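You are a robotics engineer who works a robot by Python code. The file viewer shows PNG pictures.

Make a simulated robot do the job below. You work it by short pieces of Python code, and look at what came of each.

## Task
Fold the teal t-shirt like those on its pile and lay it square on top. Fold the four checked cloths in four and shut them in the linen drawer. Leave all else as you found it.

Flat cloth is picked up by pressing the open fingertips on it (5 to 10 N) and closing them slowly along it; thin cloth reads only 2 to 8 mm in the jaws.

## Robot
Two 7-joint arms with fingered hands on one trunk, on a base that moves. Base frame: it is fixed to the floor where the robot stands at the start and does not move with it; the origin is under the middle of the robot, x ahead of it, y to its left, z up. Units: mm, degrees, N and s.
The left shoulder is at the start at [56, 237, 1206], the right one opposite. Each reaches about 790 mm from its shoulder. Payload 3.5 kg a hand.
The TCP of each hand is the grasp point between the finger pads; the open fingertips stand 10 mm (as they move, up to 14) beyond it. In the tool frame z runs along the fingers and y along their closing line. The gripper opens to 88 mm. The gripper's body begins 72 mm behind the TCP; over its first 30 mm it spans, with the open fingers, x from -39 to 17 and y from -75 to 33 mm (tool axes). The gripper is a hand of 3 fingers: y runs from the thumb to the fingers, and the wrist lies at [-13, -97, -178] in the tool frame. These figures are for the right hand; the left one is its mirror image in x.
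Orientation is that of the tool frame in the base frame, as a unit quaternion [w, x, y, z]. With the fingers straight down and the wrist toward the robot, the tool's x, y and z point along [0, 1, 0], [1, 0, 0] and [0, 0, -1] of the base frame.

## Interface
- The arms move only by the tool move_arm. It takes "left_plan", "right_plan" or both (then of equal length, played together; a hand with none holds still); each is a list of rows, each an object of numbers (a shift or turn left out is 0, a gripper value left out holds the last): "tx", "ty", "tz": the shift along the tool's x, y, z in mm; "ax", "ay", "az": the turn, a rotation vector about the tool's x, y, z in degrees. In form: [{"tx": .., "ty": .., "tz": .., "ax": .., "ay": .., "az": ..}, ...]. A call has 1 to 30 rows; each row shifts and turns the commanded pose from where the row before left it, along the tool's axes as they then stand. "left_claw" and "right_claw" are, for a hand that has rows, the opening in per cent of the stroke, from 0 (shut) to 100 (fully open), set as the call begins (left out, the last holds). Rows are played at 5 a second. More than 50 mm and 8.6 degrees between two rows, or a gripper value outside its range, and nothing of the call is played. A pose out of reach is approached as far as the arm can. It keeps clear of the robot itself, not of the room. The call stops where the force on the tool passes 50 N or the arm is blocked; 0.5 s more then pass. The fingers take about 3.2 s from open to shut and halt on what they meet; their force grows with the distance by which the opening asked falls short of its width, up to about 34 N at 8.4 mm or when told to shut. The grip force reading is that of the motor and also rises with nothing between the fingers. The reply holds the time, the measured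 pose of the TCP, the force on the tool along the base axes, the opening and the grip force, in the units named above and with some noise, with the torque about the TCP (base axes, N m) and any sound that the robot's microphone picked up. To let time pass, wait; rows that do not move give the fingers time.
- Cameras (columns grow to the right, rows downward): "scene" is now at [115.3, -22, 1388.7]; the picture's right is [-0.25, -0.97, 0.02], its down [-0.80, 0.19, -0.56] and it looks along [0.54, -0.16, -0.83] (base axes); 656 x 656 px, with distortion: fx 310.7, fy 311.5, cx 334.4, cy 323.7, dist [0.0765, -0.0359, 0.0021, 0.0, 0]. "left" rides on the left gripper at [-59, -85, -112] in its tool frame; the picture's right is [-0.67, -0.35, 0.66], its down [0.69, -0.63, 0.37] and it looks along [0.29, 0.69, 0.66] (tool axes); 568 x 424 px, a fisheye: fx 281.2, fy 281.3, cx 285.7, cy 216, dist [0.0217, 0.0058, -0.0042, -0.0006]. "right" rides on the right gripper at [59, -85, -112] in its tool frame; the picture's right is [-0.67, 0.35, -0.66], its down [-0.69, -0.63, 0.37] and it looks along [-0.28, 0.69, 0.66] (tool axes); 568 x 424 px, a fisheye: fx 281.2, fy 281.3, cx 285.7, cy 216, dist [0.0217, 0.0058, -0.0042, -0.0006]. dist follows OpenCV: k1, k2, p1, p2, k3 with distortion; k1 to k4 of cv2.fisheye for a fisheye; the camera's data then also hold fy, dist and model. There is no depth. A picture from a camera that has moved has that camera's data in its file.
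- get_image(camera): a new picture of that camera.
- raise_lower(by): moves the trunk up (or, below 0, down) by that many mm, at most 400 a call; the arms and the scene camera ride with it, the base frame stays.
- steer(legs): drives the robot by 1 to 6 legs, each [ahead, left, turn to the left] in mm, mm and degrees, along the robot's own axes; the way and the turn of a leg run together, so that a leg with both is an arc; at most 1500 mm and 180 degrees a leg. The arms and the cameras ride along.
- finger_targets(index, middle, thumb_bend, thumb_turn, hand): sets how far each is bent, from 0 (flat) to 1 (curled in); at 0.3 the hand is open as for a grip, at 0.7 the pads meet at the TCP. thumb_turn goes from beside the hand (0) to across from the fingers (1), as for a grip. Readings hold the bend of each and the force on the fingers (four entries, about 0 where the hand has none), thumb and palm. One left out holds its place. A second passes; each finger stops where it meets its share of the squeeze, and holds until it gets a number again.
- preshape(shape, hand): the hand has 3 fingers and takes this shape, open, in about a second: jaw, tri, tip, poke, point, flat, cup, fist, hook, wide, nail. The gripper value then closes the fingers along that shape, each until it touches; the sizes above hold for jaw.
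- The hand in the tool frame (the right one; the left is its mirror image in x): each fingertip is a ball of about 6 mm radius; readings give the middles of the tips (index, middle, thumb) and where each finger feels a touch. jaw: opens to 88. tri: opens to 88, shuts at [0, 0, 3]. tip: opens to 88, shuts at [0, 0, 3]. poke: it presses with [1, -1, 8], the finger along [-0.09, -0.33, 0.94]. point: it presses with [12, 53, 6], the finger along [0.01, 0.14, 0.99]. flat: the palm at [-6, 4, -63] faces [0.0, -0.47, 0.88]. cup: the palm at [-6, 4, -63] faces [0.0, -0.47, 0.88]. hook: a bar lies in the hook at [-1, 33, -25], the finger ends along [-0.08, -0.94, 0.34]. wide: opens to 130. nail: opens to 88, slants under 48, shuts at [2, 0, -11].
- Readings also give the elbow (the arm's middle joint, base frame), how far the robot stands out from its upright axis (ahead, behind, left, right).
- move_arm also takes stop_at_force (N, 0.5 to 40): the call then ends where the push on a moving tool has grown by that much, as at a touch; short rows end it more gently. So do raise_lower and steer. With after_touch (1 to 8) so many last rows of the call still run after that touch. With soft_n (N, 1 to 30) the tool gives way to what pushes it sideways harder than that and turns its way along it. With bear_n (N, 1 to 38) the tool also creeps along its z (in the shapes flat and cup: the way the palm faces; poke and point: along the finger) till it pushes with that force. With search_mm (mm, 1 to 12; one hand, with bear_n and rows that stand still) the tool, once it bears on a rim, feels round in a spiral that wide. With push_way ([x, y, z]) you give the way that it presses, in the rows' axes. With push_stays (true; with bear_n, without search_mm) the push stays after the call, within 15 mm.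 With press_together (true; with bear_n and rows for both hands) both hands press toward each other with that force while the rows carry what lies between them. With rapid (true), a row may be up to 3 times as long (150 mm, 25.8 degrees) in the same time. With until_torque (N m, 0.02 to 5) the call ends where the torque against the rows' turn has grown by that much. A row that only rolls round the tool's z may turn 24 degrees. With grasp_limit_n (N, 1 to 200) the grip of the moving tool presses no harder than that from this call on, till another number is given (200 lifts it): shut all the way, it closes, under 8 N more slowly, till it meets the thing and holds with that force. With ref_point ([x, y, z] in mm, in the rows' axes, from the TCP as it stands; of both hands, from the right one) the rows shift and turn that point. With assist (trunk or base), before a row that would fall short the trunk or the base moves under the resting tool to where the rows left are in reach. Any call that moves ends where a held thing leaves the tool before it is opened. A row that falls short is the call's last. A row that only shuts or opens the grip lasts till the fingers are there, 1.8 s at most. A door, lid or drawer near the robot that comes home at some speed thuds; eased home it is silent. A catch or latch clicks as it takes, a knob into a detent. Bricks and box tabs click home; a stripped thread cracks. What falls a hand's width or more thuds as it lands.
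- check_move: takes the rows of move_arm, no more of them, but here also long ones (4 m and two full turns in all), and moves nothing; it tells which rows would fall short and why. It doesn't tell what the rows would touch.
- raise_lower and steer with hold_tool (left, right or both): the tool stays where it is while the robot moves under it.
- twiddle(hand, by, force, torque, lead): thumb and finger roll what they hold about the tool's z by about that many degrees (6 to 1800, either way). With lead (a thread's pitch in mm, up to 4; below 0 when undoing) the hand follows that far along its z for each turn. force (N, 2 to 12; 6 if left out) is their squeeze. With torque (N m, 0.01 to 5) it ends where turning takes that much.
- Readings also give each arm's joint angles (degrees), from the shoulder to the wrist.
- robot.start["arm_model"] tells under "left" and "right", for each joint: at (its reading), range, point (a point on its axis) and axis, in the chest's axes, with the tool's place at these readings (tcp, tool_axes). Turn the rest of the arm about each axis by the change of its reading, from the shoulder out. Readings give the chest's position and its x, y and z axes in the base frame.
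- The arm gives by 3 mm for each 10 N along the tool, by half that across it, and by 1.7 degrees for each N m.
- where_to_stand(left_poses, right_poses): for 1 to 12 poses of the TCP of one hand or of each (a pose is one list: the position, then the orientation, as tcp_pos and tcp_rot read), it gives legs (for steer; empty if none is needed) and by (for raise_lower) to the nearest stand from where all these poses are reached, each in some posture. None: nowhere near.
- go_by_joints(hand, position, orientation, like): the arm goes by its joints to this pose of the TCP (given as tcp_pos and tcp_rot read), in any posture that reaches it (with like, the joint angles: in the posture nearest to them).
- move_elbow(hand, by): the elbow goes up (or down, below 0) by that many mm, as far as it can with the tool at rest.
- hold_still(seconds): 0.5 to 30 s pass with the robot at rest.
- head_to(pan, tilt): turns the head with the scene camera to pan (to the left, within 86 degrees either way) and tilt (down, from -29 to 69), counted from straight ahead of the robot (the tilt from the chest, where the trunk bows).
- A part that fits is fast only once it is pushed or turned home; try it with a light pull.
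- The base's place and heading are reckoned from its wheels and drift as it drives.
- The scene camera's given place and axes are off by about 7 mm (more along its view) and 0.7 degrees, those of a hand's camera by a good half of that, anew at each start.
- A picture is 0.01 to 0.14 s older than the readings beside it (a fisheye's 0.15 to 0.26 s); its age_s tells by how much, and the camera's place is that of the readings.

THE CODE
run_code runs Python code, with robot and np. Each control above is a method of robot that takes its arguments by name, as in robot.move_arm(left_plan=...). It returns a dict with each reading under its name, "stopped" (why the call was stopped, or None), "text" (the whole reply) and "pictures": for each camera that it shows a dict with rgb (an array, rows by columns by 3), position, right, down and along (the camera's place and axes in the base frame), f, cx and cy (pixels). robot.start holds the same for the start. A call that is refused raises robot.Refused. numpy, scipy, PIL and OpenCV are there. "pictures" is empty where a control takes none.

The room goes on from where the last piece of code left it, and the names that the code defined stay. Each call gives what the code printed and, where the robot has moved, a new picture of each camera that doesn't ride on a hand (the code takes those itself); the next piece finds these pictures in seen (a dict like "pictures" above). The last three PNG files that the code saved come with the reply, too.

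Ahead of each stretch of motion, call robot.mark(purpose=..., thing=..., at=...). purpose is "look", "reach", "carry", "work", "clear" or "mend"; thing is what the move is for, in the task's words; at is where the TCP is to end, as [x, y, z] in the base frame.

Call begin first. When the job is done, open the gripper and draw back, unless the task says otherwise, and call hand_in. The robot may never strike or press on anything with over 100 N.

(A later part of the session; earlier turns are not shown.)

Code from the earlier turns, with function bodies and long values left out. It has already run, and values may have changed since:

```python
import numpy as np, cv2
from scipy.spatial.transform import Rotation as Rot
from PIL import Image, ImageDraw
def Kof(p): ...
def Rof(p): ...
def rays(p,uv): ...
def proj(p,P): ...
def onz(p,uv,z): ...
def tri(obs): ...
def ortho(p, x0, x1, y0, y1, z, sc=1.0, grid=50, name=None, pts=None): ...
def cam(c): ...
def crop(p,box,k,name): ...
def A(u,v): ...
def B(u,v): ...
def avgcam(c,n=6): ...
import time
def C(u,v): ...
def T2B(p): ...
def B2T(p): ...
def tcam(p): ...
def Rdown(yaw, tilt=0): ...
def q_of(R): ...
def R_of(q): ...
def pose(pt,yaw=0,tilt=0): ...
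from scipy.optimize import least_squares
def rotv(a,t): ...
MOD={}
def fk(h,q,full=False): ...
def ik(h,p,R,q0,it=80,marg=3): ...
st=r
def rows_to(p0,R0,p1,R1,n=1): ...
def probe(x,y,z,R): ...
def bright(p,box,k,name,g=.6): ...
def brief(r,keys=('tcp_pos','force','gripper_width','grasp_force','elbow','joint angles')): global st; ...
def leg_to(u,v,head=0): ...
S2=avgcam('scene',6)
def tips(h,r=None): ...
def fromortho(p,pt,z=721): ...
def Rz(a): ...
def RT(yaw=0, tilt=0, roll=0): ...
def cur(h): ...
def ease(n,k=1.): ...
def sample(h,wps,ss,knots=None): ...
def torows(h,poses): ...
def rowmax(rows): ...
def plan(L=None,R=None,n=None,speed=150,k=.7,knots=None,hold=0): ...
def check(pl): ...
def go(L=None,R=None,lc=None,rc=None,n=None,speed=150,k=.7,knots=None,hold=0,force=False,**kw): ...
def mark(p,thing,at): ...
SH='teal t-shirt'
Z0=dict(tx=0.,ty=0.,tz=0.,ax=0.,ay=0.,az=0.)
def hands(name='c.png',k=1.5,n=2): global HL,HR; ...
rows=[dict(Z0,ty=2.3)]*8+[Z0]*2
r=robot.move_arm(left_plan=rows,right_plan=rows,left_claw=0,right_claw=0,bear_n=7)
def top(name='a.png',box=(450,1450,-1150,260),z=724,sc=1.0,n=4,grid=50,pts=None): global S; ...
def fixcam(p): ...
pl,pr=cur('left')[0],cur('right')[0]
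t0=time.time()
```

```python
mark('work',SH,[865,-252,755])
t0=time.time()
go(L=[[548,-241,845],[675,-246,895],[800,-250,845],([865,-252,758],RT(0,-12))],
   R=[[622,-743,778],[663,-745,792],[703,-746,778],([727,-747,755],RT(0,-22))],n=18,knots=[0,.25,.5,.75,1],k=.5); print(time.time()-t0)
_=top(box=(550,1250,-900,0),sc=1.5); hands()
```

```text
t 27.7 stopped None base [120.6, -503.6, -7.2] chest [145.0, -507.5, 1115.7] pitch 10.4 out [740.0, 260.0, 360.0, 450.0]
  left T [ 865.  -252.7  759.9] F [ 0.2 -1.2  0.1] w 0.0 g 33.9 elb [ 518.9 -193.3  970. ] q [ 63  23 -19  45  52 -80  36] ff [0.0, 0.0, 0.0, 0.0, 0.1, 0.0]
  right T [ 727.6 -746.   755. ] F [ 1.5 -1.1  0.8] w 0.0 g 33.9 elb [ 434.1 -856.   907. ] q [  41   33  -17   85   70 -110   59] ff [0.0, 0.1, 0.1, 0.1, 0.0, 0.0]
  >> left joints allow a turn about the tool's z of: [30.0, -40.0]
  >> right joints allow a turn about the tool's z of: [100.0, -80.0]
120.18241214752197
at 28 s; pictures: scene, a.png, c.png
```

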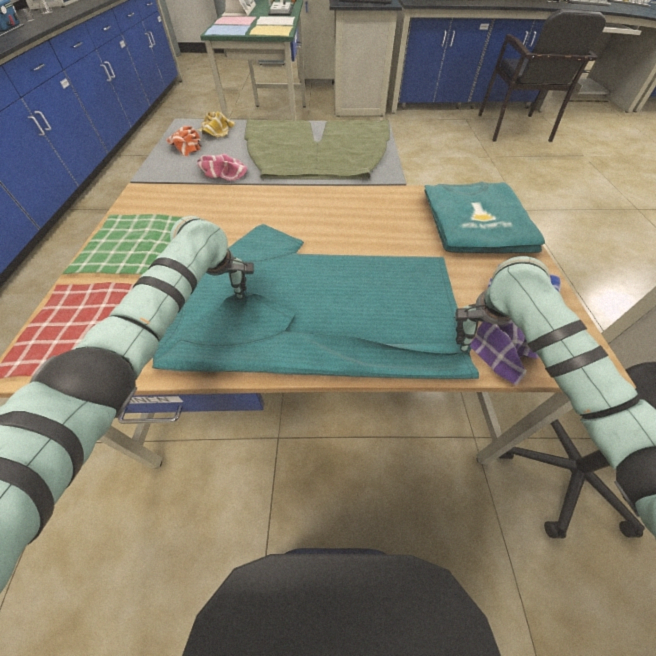

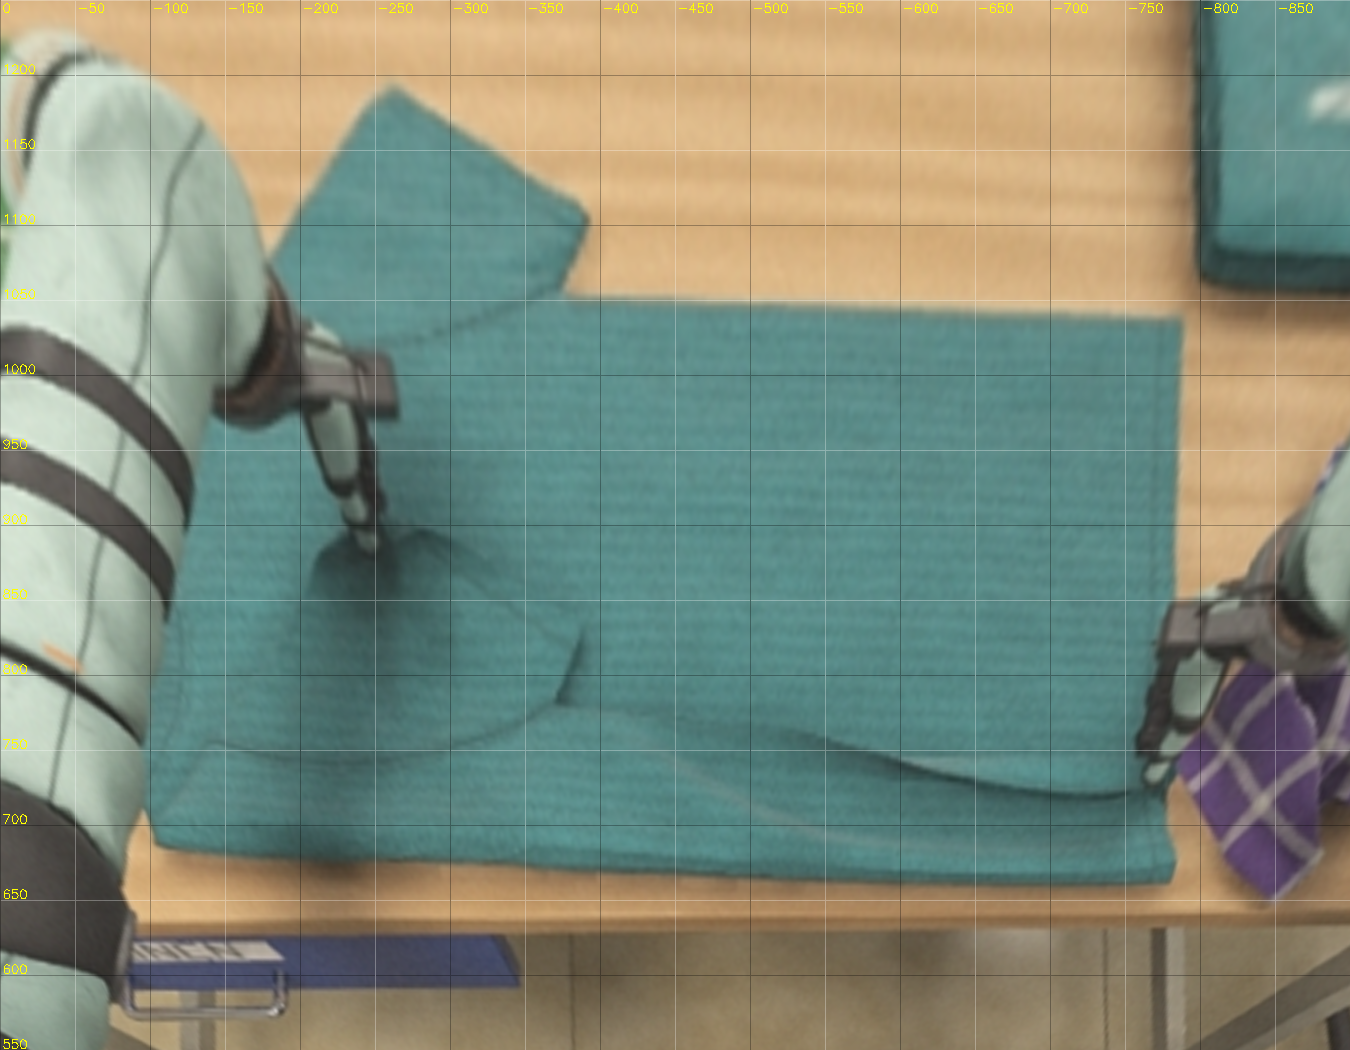

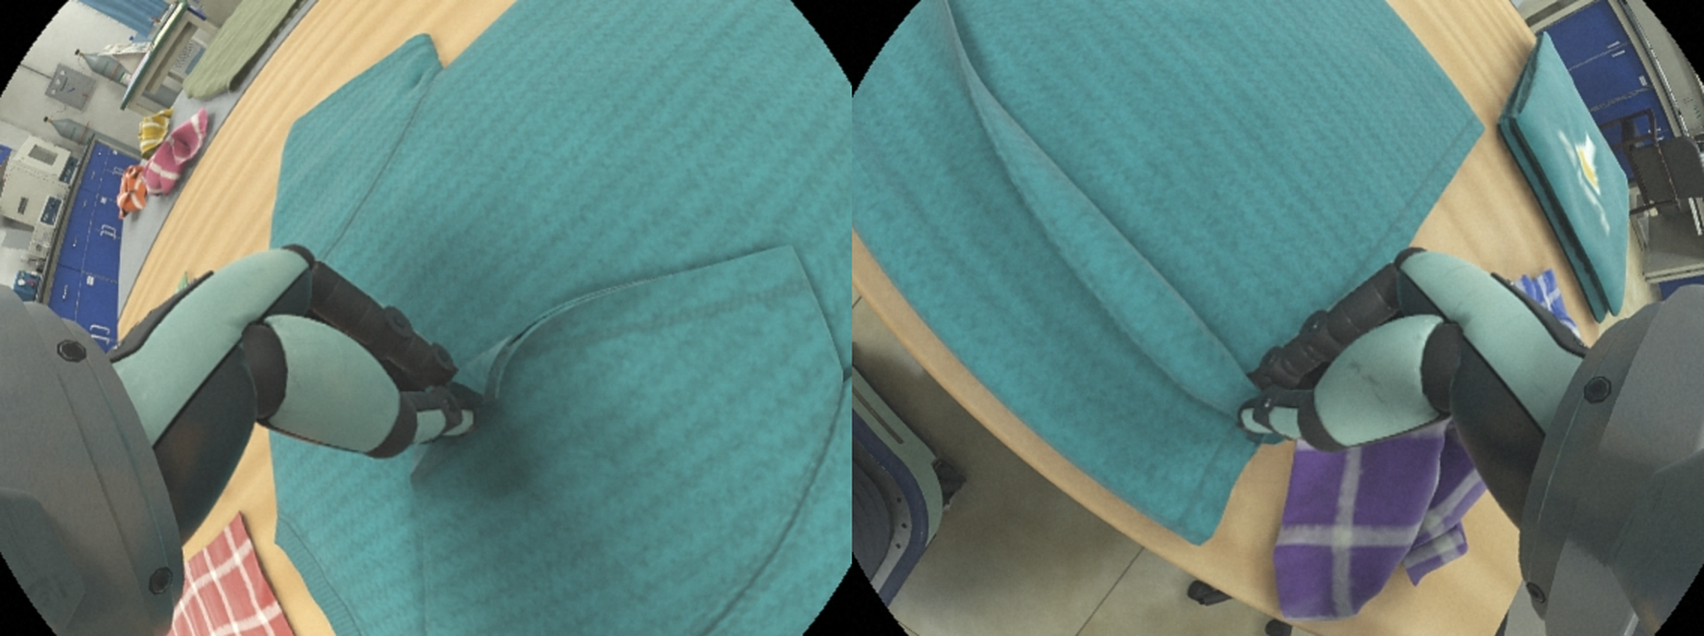

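```python
S3=S
mark('clear',SH,[915,-254,810])
t0=time.time()
go(L=[[868,-253,748],([882,-253,745],RT(0,-6)),([905,-254,752],RT(0,3)),([905,-254,810],RT(0,3))],
   R=[[729,-747,748],[742,-747,746],([775,-748,750],RT(0,-15)),([810,-750,810],RT(0,0))],lc=40,rc=40,n=12,knots=[0,.2,.45,.7,1],k=0); print(time.time()-t0)
_=top(box=(550,1250,-900,0),sc=1.5); hands()
im=np.vstack([S2['rgb'][520:656,160:520],S3['rgb'][520:656,160:520]]); Image.fromarray((255*(im/255.)**.6).astype(np.uint8)).resize((1440,1088),Image.LANCZOS).save('b.png')
```

```text
t 30.6 stopped None base [120.6, -503.6, -7.2] chest [145.0, -507.5, 1115.7] pitch 10.4 out [780.0, 260.0, 380.0, 450.0]
  left T [ 904.7 -253.5  809.2] F [-0.6 -0.5  0.5] w 35.5 g 0.2 elb [ 515.2 -179.7  968. ] q [ 62  26 -19  53  45 -70  38] ff [0.0, 0.1, 0.0, 0.0, 0.0, 0.1]
  right T [ 809.7 -750.5  809.5] F [ 1.5 -1.3 -0.8] w 35.8 g 0.2 elb [ 447.5 -858.3  921. ] q [ 44  35 -15  85  54 -89  50] ff [0.1, 0.0, 0.0, 0.0, 0.0, 0.0]
  >> left joints allow a turn about the tool's z of: [40.0, -50.0]
  >> right joints allow a turn about the tool's z of: [110.0, -90.0]
38.68426465988159
at 31 s; pictures: scene, a.png, c.png, b.png
```

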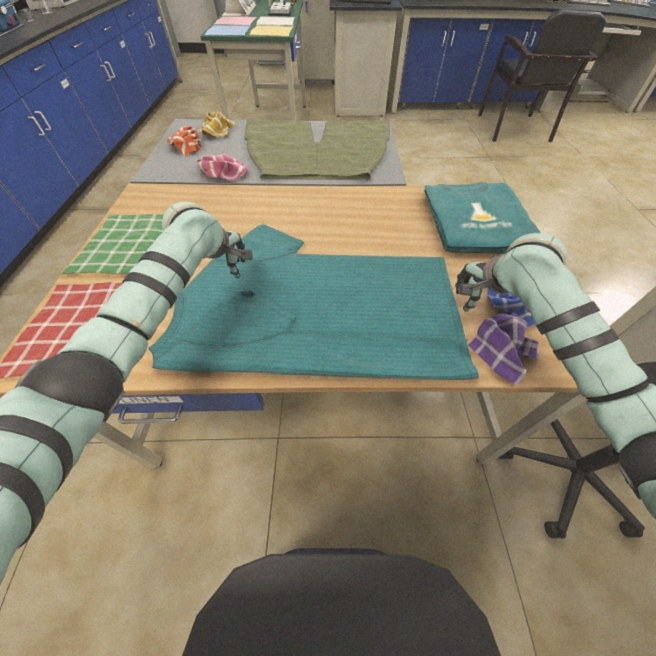

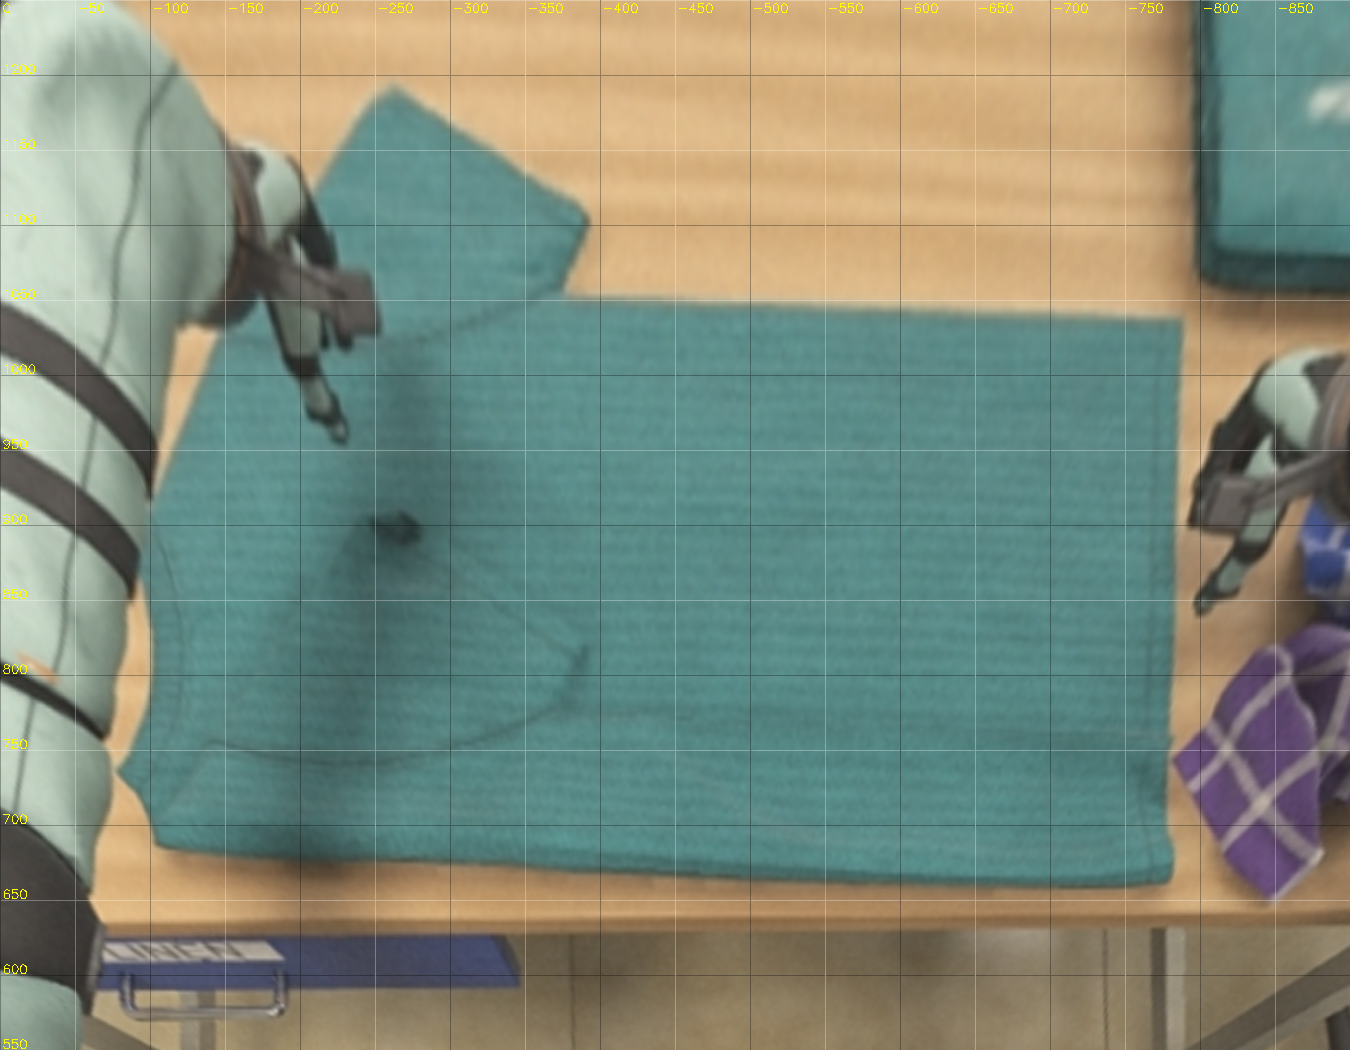

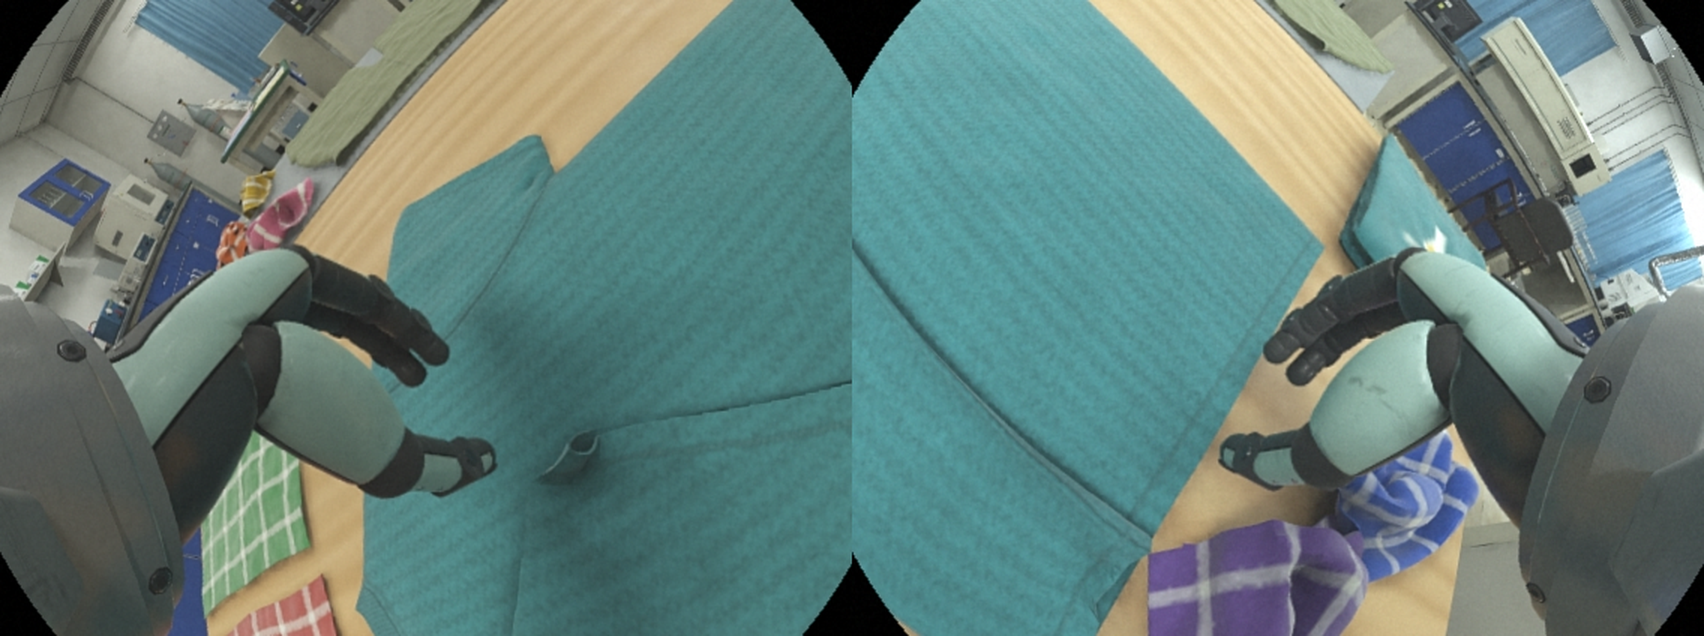

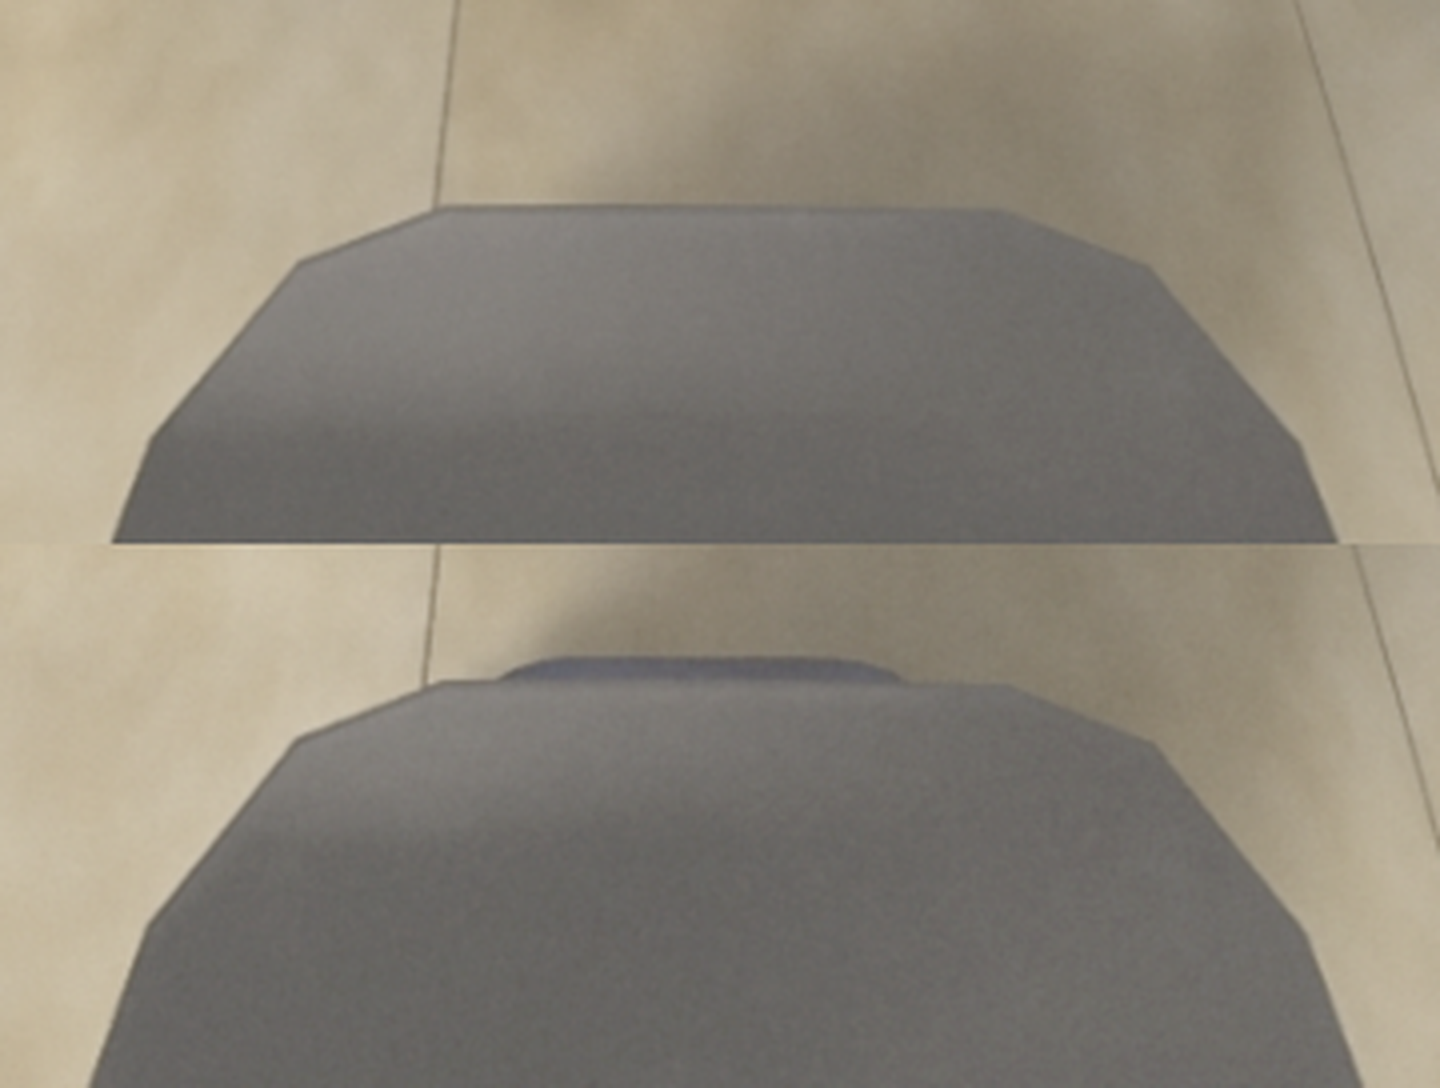

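```python
def rob(p,r=None):
    r=r or st; x,y,h=r['robot x, y, heading']; return (np.array(p,float)-[x,y,0])@Rz(h)
print('cam',rob(S2['position']),rob(S3['position']))
for z in (200,300,400,500,600,700,800,900,1000):
    print(z,rob(onz(S2,[(340,571.5),(269,572),(197,629)],z))[:,:2].ravel(),rob(onz(S3,[(340,554.5),(269,554.5),(197,615),(340,548)],z))[:,:2].ravel())
im=Image.fromarray(S['rgb']).resize((656*6,656*6),Image.LANCZOS); d=ImageDraw.Draw(im)
for h in MOD:
    for u,v in proj(S,tips(h)): d.ellipse([(u+.5)*6-3,(v+.5)*6-3,(u+.5)*6+3,(v+.5)*6+3],fill='red'); print(h,u,v)
o=Image.new('RGB',(1200,600)); o.paste(im.crop((190*6,210*6,290*6,310*6)),(0,0)); o.paste(im.crop((420*6,240*6,520*6,340*6)),(600,0)); o.save('a.png')
```

```text
cam [ 122.7   -0.4 1401.7] [ 171.5   -0.4 1305.4]
200 [238.9 -16.6 238.  194.4 119.5 371.1] [209.5 -15.9 209.7 182.9  89.3 349.5 223.8 -16. ]
300 [229.3 -15.3 228.4 178.2 119.7 340.2] [206.1 -14.5 206.3 166.3  96.7 317.8 219.  -14.6]
400 [219.6 -13.9 218.8 162.  120.  309.3] [202.6 -13.1 202.8 149.7 104.2 286.2 214.3 -13.2]
500 [209.9 -12.6 209.2 145.8 120.3 278.4] [199.2 -11.7 199.4 133.2 111.6 254.5 209.6 -11.8]
600 [200.2 -11.2 199.6 129.6 120.6 247.4] [195.7 -10.3 195.9 116.6 119.  222.9 204.9 -10.4]
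700 [190.6  -9.9 190.  113.4 120.8 216.5] [192.3  -8.9 192.4 100.  126.5 191.2 200.1  -9. ]
800 [180.9  -8.5 180.4  97.1 121.1 185.6] [188.9  -7.5 189.   83.4 133.9 159.6 195.4  -7.5]
900 [171.2  -7.2 170.8  80.9 121.4 154.7] [185.4  -6.1 185.5  66.8 141.4 127.9 190.7  -6.1]
1000 [161.6  -5.8 161.3  64.7 121.6 123.8] [182.   -4.7 182.1  50.2 148.8  96.3 185.9  -4.7]
left 239.39331956654388 259.7269948067551
left 233.44458384587753 259.39133622797897
left 233.34682405715054 274.63297714734887
right 453.3797069355361 288.80958428274363
right 460.4714368161514 289.14010008557534
right 461.49992842415355 305.58991065058456
at 31 s; pictures: a.png
```

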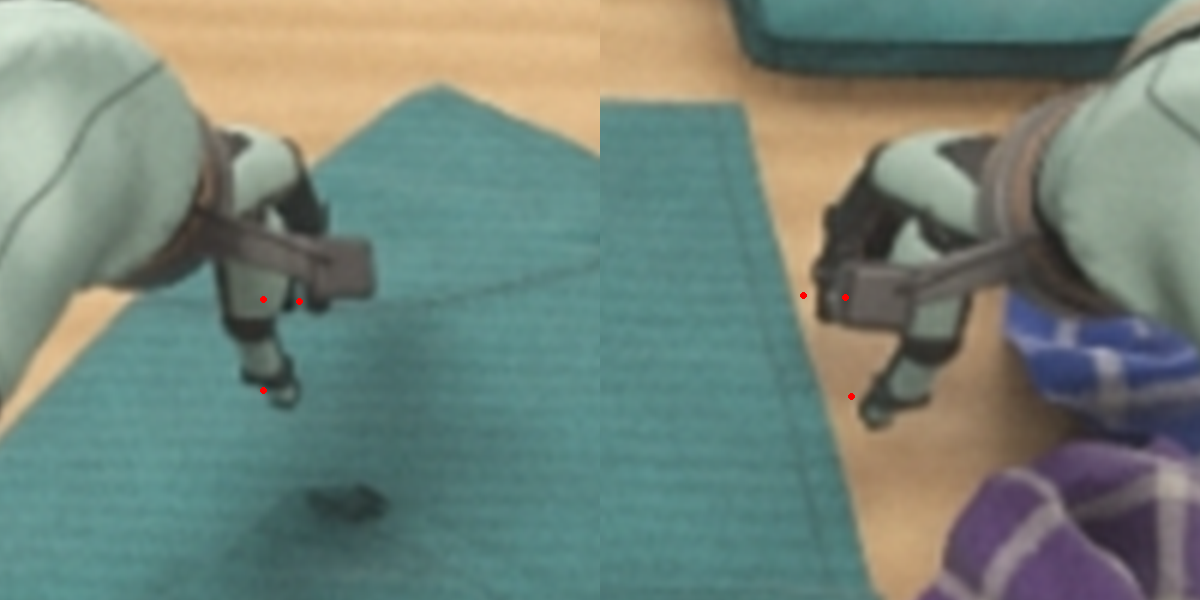

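```python
def applyfix(p,x):
    q=dict(p); R=Rof(p); R2=R@Rot.from_rotvec(np.radians(x[:3])).as_matrix()
    q['right'],q['down'],q['along']=R2[:,0],R2[:,1],R2[:,2]; q['position']=p['position']+R@np.array(x[3:6]); return q
tl,tr=tips('left'),tips('right')
CAL=[(S,tl[2],(190+284/6-.5,210+393/6-.5),1.),(S,tl[0],(190+318/6-.5,210+302/6-.5),1.5),(S,tr[2],(420+276/6-.5,240+412/6-.5),1.),(S,tr[0],(420+226/6-.5,240+308/6-.5),1.5)]
def Q(u,v): return ((700+u)/4-.5,(880+v)/4-.5)
for P,uv in [((648,-238,724),Q(218,780)),((737,-372,724),Q(465,652)),((782,-352,724),Q(446,591)),((789,-763,724),Q(1071,589))]: CAL.append((S2,T2B(P),uv,1.))
def fitcal():
    def res(x): return np.r_[np.concatenate([(proj(applyfix(p,x),P)[0]-uv)/s for p,P,uv,s in CAL]),x[:3]/.5,x[3:]/5]
    f=least_squares(res,np.zeros(6)); print(np.round(f.x,2).tolist(),f.fun); return f.x
FIX=fitcal()
def fixcam(p): return applyfix(p,FIX)
mark('reach',SH,[1163,-262,790])
r=robot.raise_lower(by=-95,hold_tool='both'); brief(r)
_=top(box=(250,1450,-1150,260),sc=.9)
print('cam',rob(fixcam(S)['position']))
```

```text
[0.08, -0.28, -0.56, -2.32, -1.24, 1.22] [-0.4 -0.3  0.  -0.  -0.6 -0.3 -0.3  0.   0.3  0.7  0.8 -0.4 -0.2 -0.   0.2  0.4  0.2 -0.6 -1.1 -0.5 -0.2  0.2]
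t 32.7 stopped None base [120.6, -503.6, -7.2] chest [189.0, -513.0, 1008.7] pitch 19.0 out [780.0, 260.0, 410.0, 470.0]
  left T [ 904.3 -253.7  811.6] F [-1.4  0.9 -0.2] w 35.5 g 0.0 elb [ 552.8 -149.8  860. ] q [  68   33  -11   79   57 -101   53] ff [0.0, 0.0, 0.0, 0.0, 0.0, 0.1]
  right T [ 809.5 -750.3  811. ] F [ 2.4 -1.8  0.7] w 35.8 g 0.0 elb [ 500.7 -880.9  834. ] q [  55   42   -7  104   73 -117   67] ff [0.0, 0.0, 0.0, 0.1, 0.1, 0.1]
cam [ 244.4    2.1 1173.6]
at 33 s; pictures: scene, a.png
```

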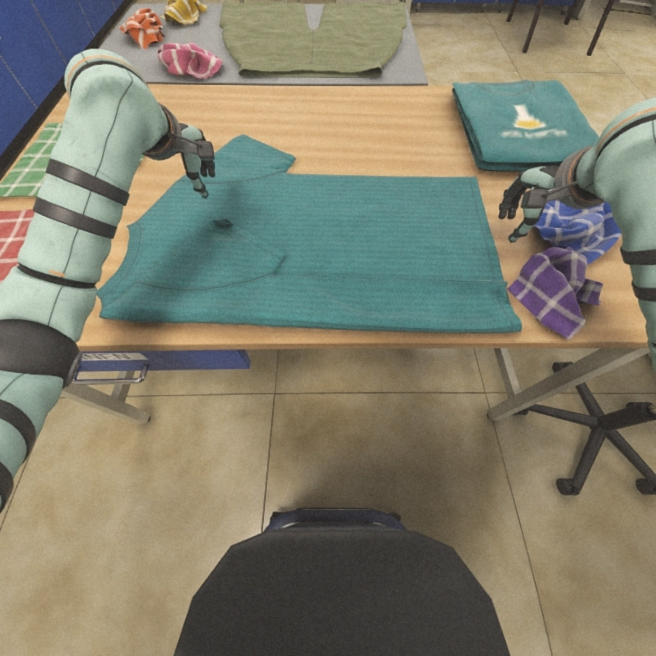

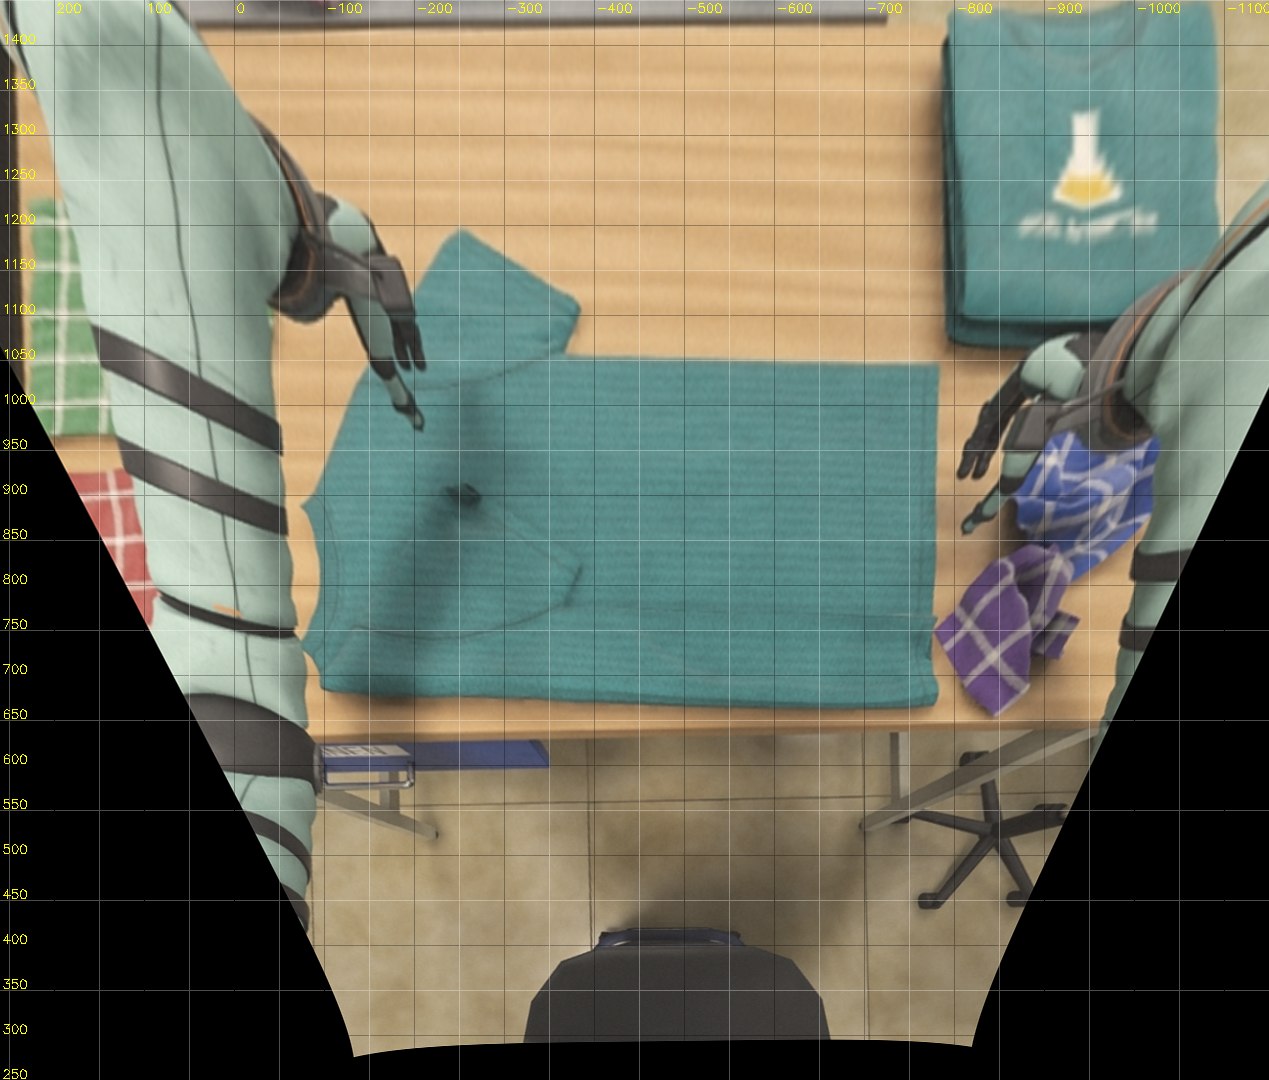

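```python
S4=S
mark('reach',SH,[1140,-254,811])
r=robot.move_elbow(hand='right',by=70); brief(r)
r=robot.steer(legs=[[235,0,0]]); brief(r); print(B2T(r['robot x, y, heading'][:2]+[0]))
_=top(box=(550,1450,-1150,100),sc=1.1)
HL=avgcam('left',2);HR=avgcam('right',2)
a=ortho(tcam(HL),1050,1250,-400,-150,724,sc=3,grid=25,name='l.png',pts=B2T(tips('left')))
b=ortho(tcam(HR),930,1130,-870,-620,724,sc=3,grid=25,name='r.png',pts=B2T(tips('right')))
def side(names,out):
    ims=[Image.open(n) for n in names]; o=Image.new('RGB',(sum(i.width for i in ims),max(i.height for i in ims))); x=0
    for i in ims: o.paste(i,(x,0)); x+=i.width
    o.save(out)
    import os
    for n in names: os.remove(n)
side(['l.png','r.png'],'b.png')
```

```text
t 33.8 stopped None base [120.6, -503.6, -7.2] chest [189.6, -513.1, 1008.3] pitch 19.1 out [780.0, 260.0, 410.0, 530.0]
  left T [ 904.8 -253.8  810.3] F [-1.3 -0.1 -1. ] w 35.5 g 0.1 elb [ 552.8 -149.8  860. ] q [  68   33  -11   79   57 -101   53] ff [0.0, 0.1, 0.0, 0.1, 0.1, 0.1]
  right T [ 810.1 -750.2  809.7] F [ 1.9 -1.6  0.6] w 35.8 g 0.1 elb [ 497.1 -932.7  900. ] q [  60   59  -25  104   78 -100   72] ff [0.0, 0.0, 0.0, 0.0, 0.0, 0.0]
t 36.3 stopped None base [353.4, -535.2, -6.6] chest [426.3, -542.6, 1008.4] pitch 19.1 out [780.0, 250.0, 410.0, 530.0]
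  left T [1141.4 -248.5  810.5] F [ 0.9 -0.5 -1.8] w 35.5 g 0.0 elb [ 789.3 -147.6  860. ] q [  68   33  -11   79   57 -101   53] ff [0.0, 0.0, 0.1, 0.0, 0.0, 0.0]
  right T [1050.8 -745.6  810. ] F [ 1.7 -1.8 -0.1] w 35.8 g 0.1 elb [ 739.7 -930.7  899. ] q [  60   59  -25  104   78 -100   72] ff [0.0, 0.0, 0.1, 0.1, 0.1, 0.0]
[ 416.8 -487.4    0. ]
at 36 s; pictures: scene, a.png, b.png
```

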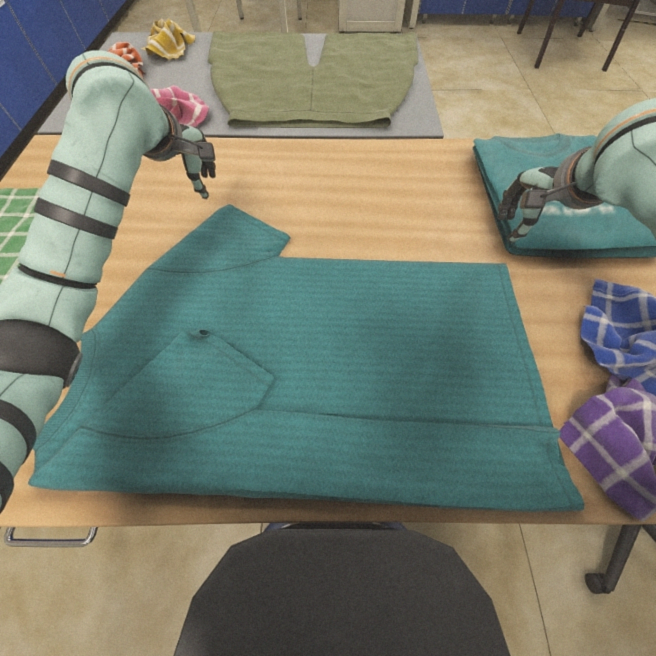

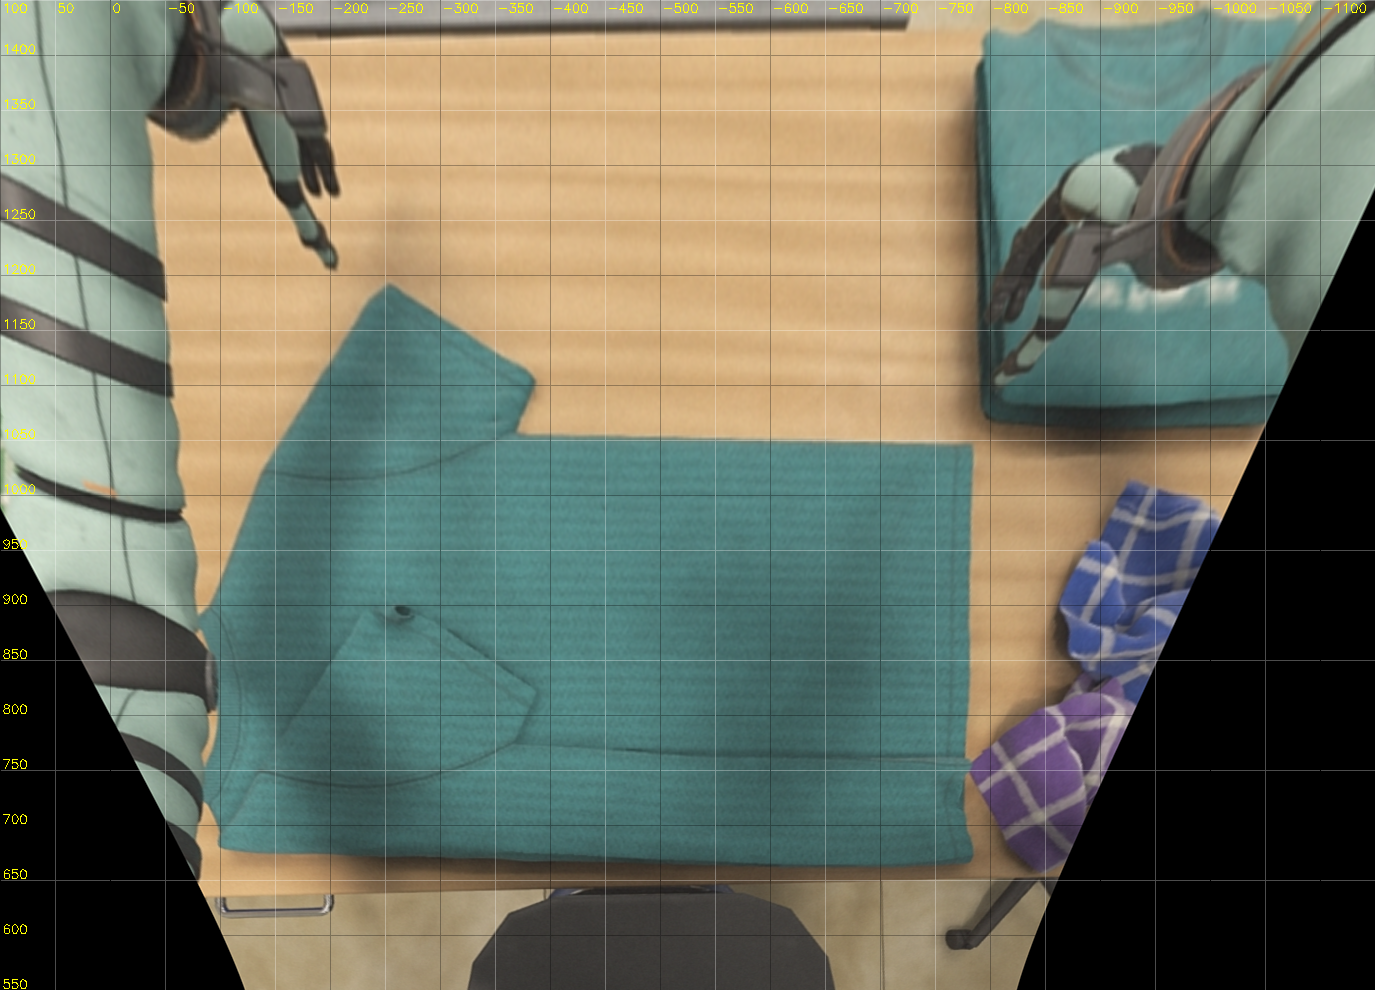

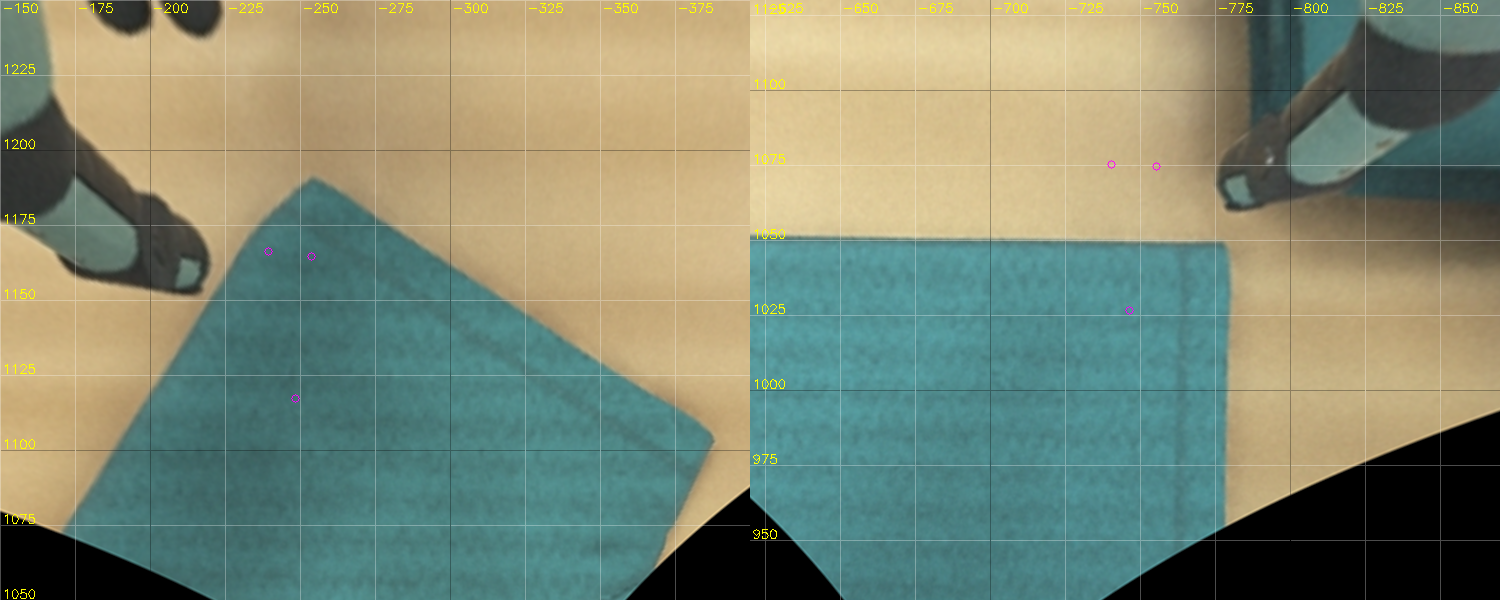

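```python
def pinch(hs,shift=0,n=8,f=7,pre=3,**kw):
    # hs: hands; shift: mm along tool y while the fingers close (dict or number)
    r=robot.move_arm(**{h+'_plan':[Z0]*pre for h in hs},bear_n=f); brief(r)
    sh={h:(shift[h] if isinstance(shift,dict) else shift) for h in hs}
    r=robot.move_arm(**{h+'_plan':[dict(Z0,ty=sh[h]/n)]*n+[Z0] for h in hs},**{h+'_claw':0 for h in hs},bear_n=f,**kw); brief(r)
mark('reach',SH,[1163,-255,731])
go(L=[[1160,-254,770],([1163,-255,735],RT(0))],R=[[1032,-754,770],([1030,-755,735],RT(0))],n=6,knots=[0,.55,1])
mark('work',SH,[1146,-255,731])
pinch(['left','right'],-17,n=7)
pl,pr=cur('left')[0],cur('right')[0]
go(L=[pl+[-6,0,25]],R=[pr+[-6,0,22]],n=3)
hands()
```

```text
t 38.5 stopped None base [353.4, -535.2, -6.6] chest [426.5, -542.7, 1008.4] pitch 19.1 out [800.0, 250.0, 390.0, 530.0]
  left T [1163.2 -254.3  734.6] F [-1.3  0.6 -1.2] w 35.5 g 0.0 elb [ 791.6 -166.4  852. ] q [ 69  30 -15  65  50 -86  44] ff [0.1, 0.0, 0.0, 0.1, 0.1, 0.0]
  right T [1030.3 -754.8  734.4] F [ 1.4 -0.8  0.7] w 35.8 g 0.0 elb [ 704.5 -939.1  863. ] q [ 49  58 -25 106  66 -90  70] ff [0.0, 0.0, 0.0, 0.1, 0.1, 0.0]
  >> left joints allow a turn about the tool's z of: [50.0, -70.0]
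  >> right joints allow a turn about the tool's z of: [60.0, -160.0]
t 39.4 stopped None base [353.4, -535.2, -6.6] chest [424.5, -542.6, 1008.9] pitch 18.9 out [800.0, 250.0, 390.0, 530.0]
  left T [1163.5 -254.3  731.1] F [-1.7 -0.5  6.2] w 36.0 g 0.0 elb [ 791.8 -167.4  852. ] q [ 69  30 -16  64  50 -84  44] ff [0.0, 0.0, 0.0, 0.1, 0.0, 0.0]
  right T [1029.2 -755.   730.7] F [ 2.  -1.   5.6] w 35.8 g 0.0 elb [ 703.4 -938.3  861. ] q [ 48  57 -25 106  66 -89  69] ff [0.0, 0.0, 0.0, 0.0, 0.0, 0.0]
  >> left_mean force: [-0.93, -0.09, 2.91]
  >> right_mean force: [1.59, -1.17, 2.09]
  >> left joints allow a turn about the tool's z of: [50.0, -70.0]
  >> right joints allow a turn about the tool's z of: [70.0, -280.0]
t 41.5 stopped None base [353.4, -535.2, -6.6] chest [424.3, -542.6, 1008.7] pitch 18.9 out [770.0, 250.0, 400.0, 540.0]
  left T [1147.  -254.3  731.7] F [0.6 0.4 8.8] w 0.0 g 23.2 elb [ 781.7 -159.6  841. ] q [ 66  30 -15  70  51 -88  47] ff [0.1, 0.1, 0.0, 0.0, 0.0, 0.1]
  right T [1013.3 -754.4  730.9] F [ 2.8 -0.3  8.4] w 0.0 g 30.0 elb [ 694.2 -945.4  861. ] q [ 46  59 -25 110  66 -90  72] ff [0.0, 0.4, 0.0, 0.0, 0.0, 0.0]
  >> right_touch: [-, [-5.6, 1.3, 10.7], -]
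  >> left joints allow a turn about the tool's z of: [60.0, -80.0]
  >> right joints allow a turn about the tool's z of: [60.0, -160.0]
t 42.6 stopped None base [353.4, -535.2, -6.6] chest [426.3, -542.7, 1008.3] pitch 19.1 out [760.0, 250.0, 400.0, 550.0]
  left T [1140.9 -254.   752.3] F [-0.6  0.1 -0.1] w 0.0 g 34.3 elb [ 781.2 -155.6  843. ] q [ 66  31 -13  74  53 -94  49] ff [0.1, 0.1, 0.0, 0.0, 0.0, 0.0]
  right T [1007.5 -754.6  750.4] F [ 1.6 -0.3 -1. ] w 0.0 g 33.8 elb [ 694.1 -952.5  872. ] q [ 47  61 -24 113  69 -93  74] ff [0.0, 0.0, 0.1, 0.0, 0.1, 0.0]
  >> left joints allow a turn about the tool's z of: [70.0, -80.0]
  >> right joints allow a turn about the tool's z of: [60.0, -150.0]
at 43 s; pictures: scene, c.png
```

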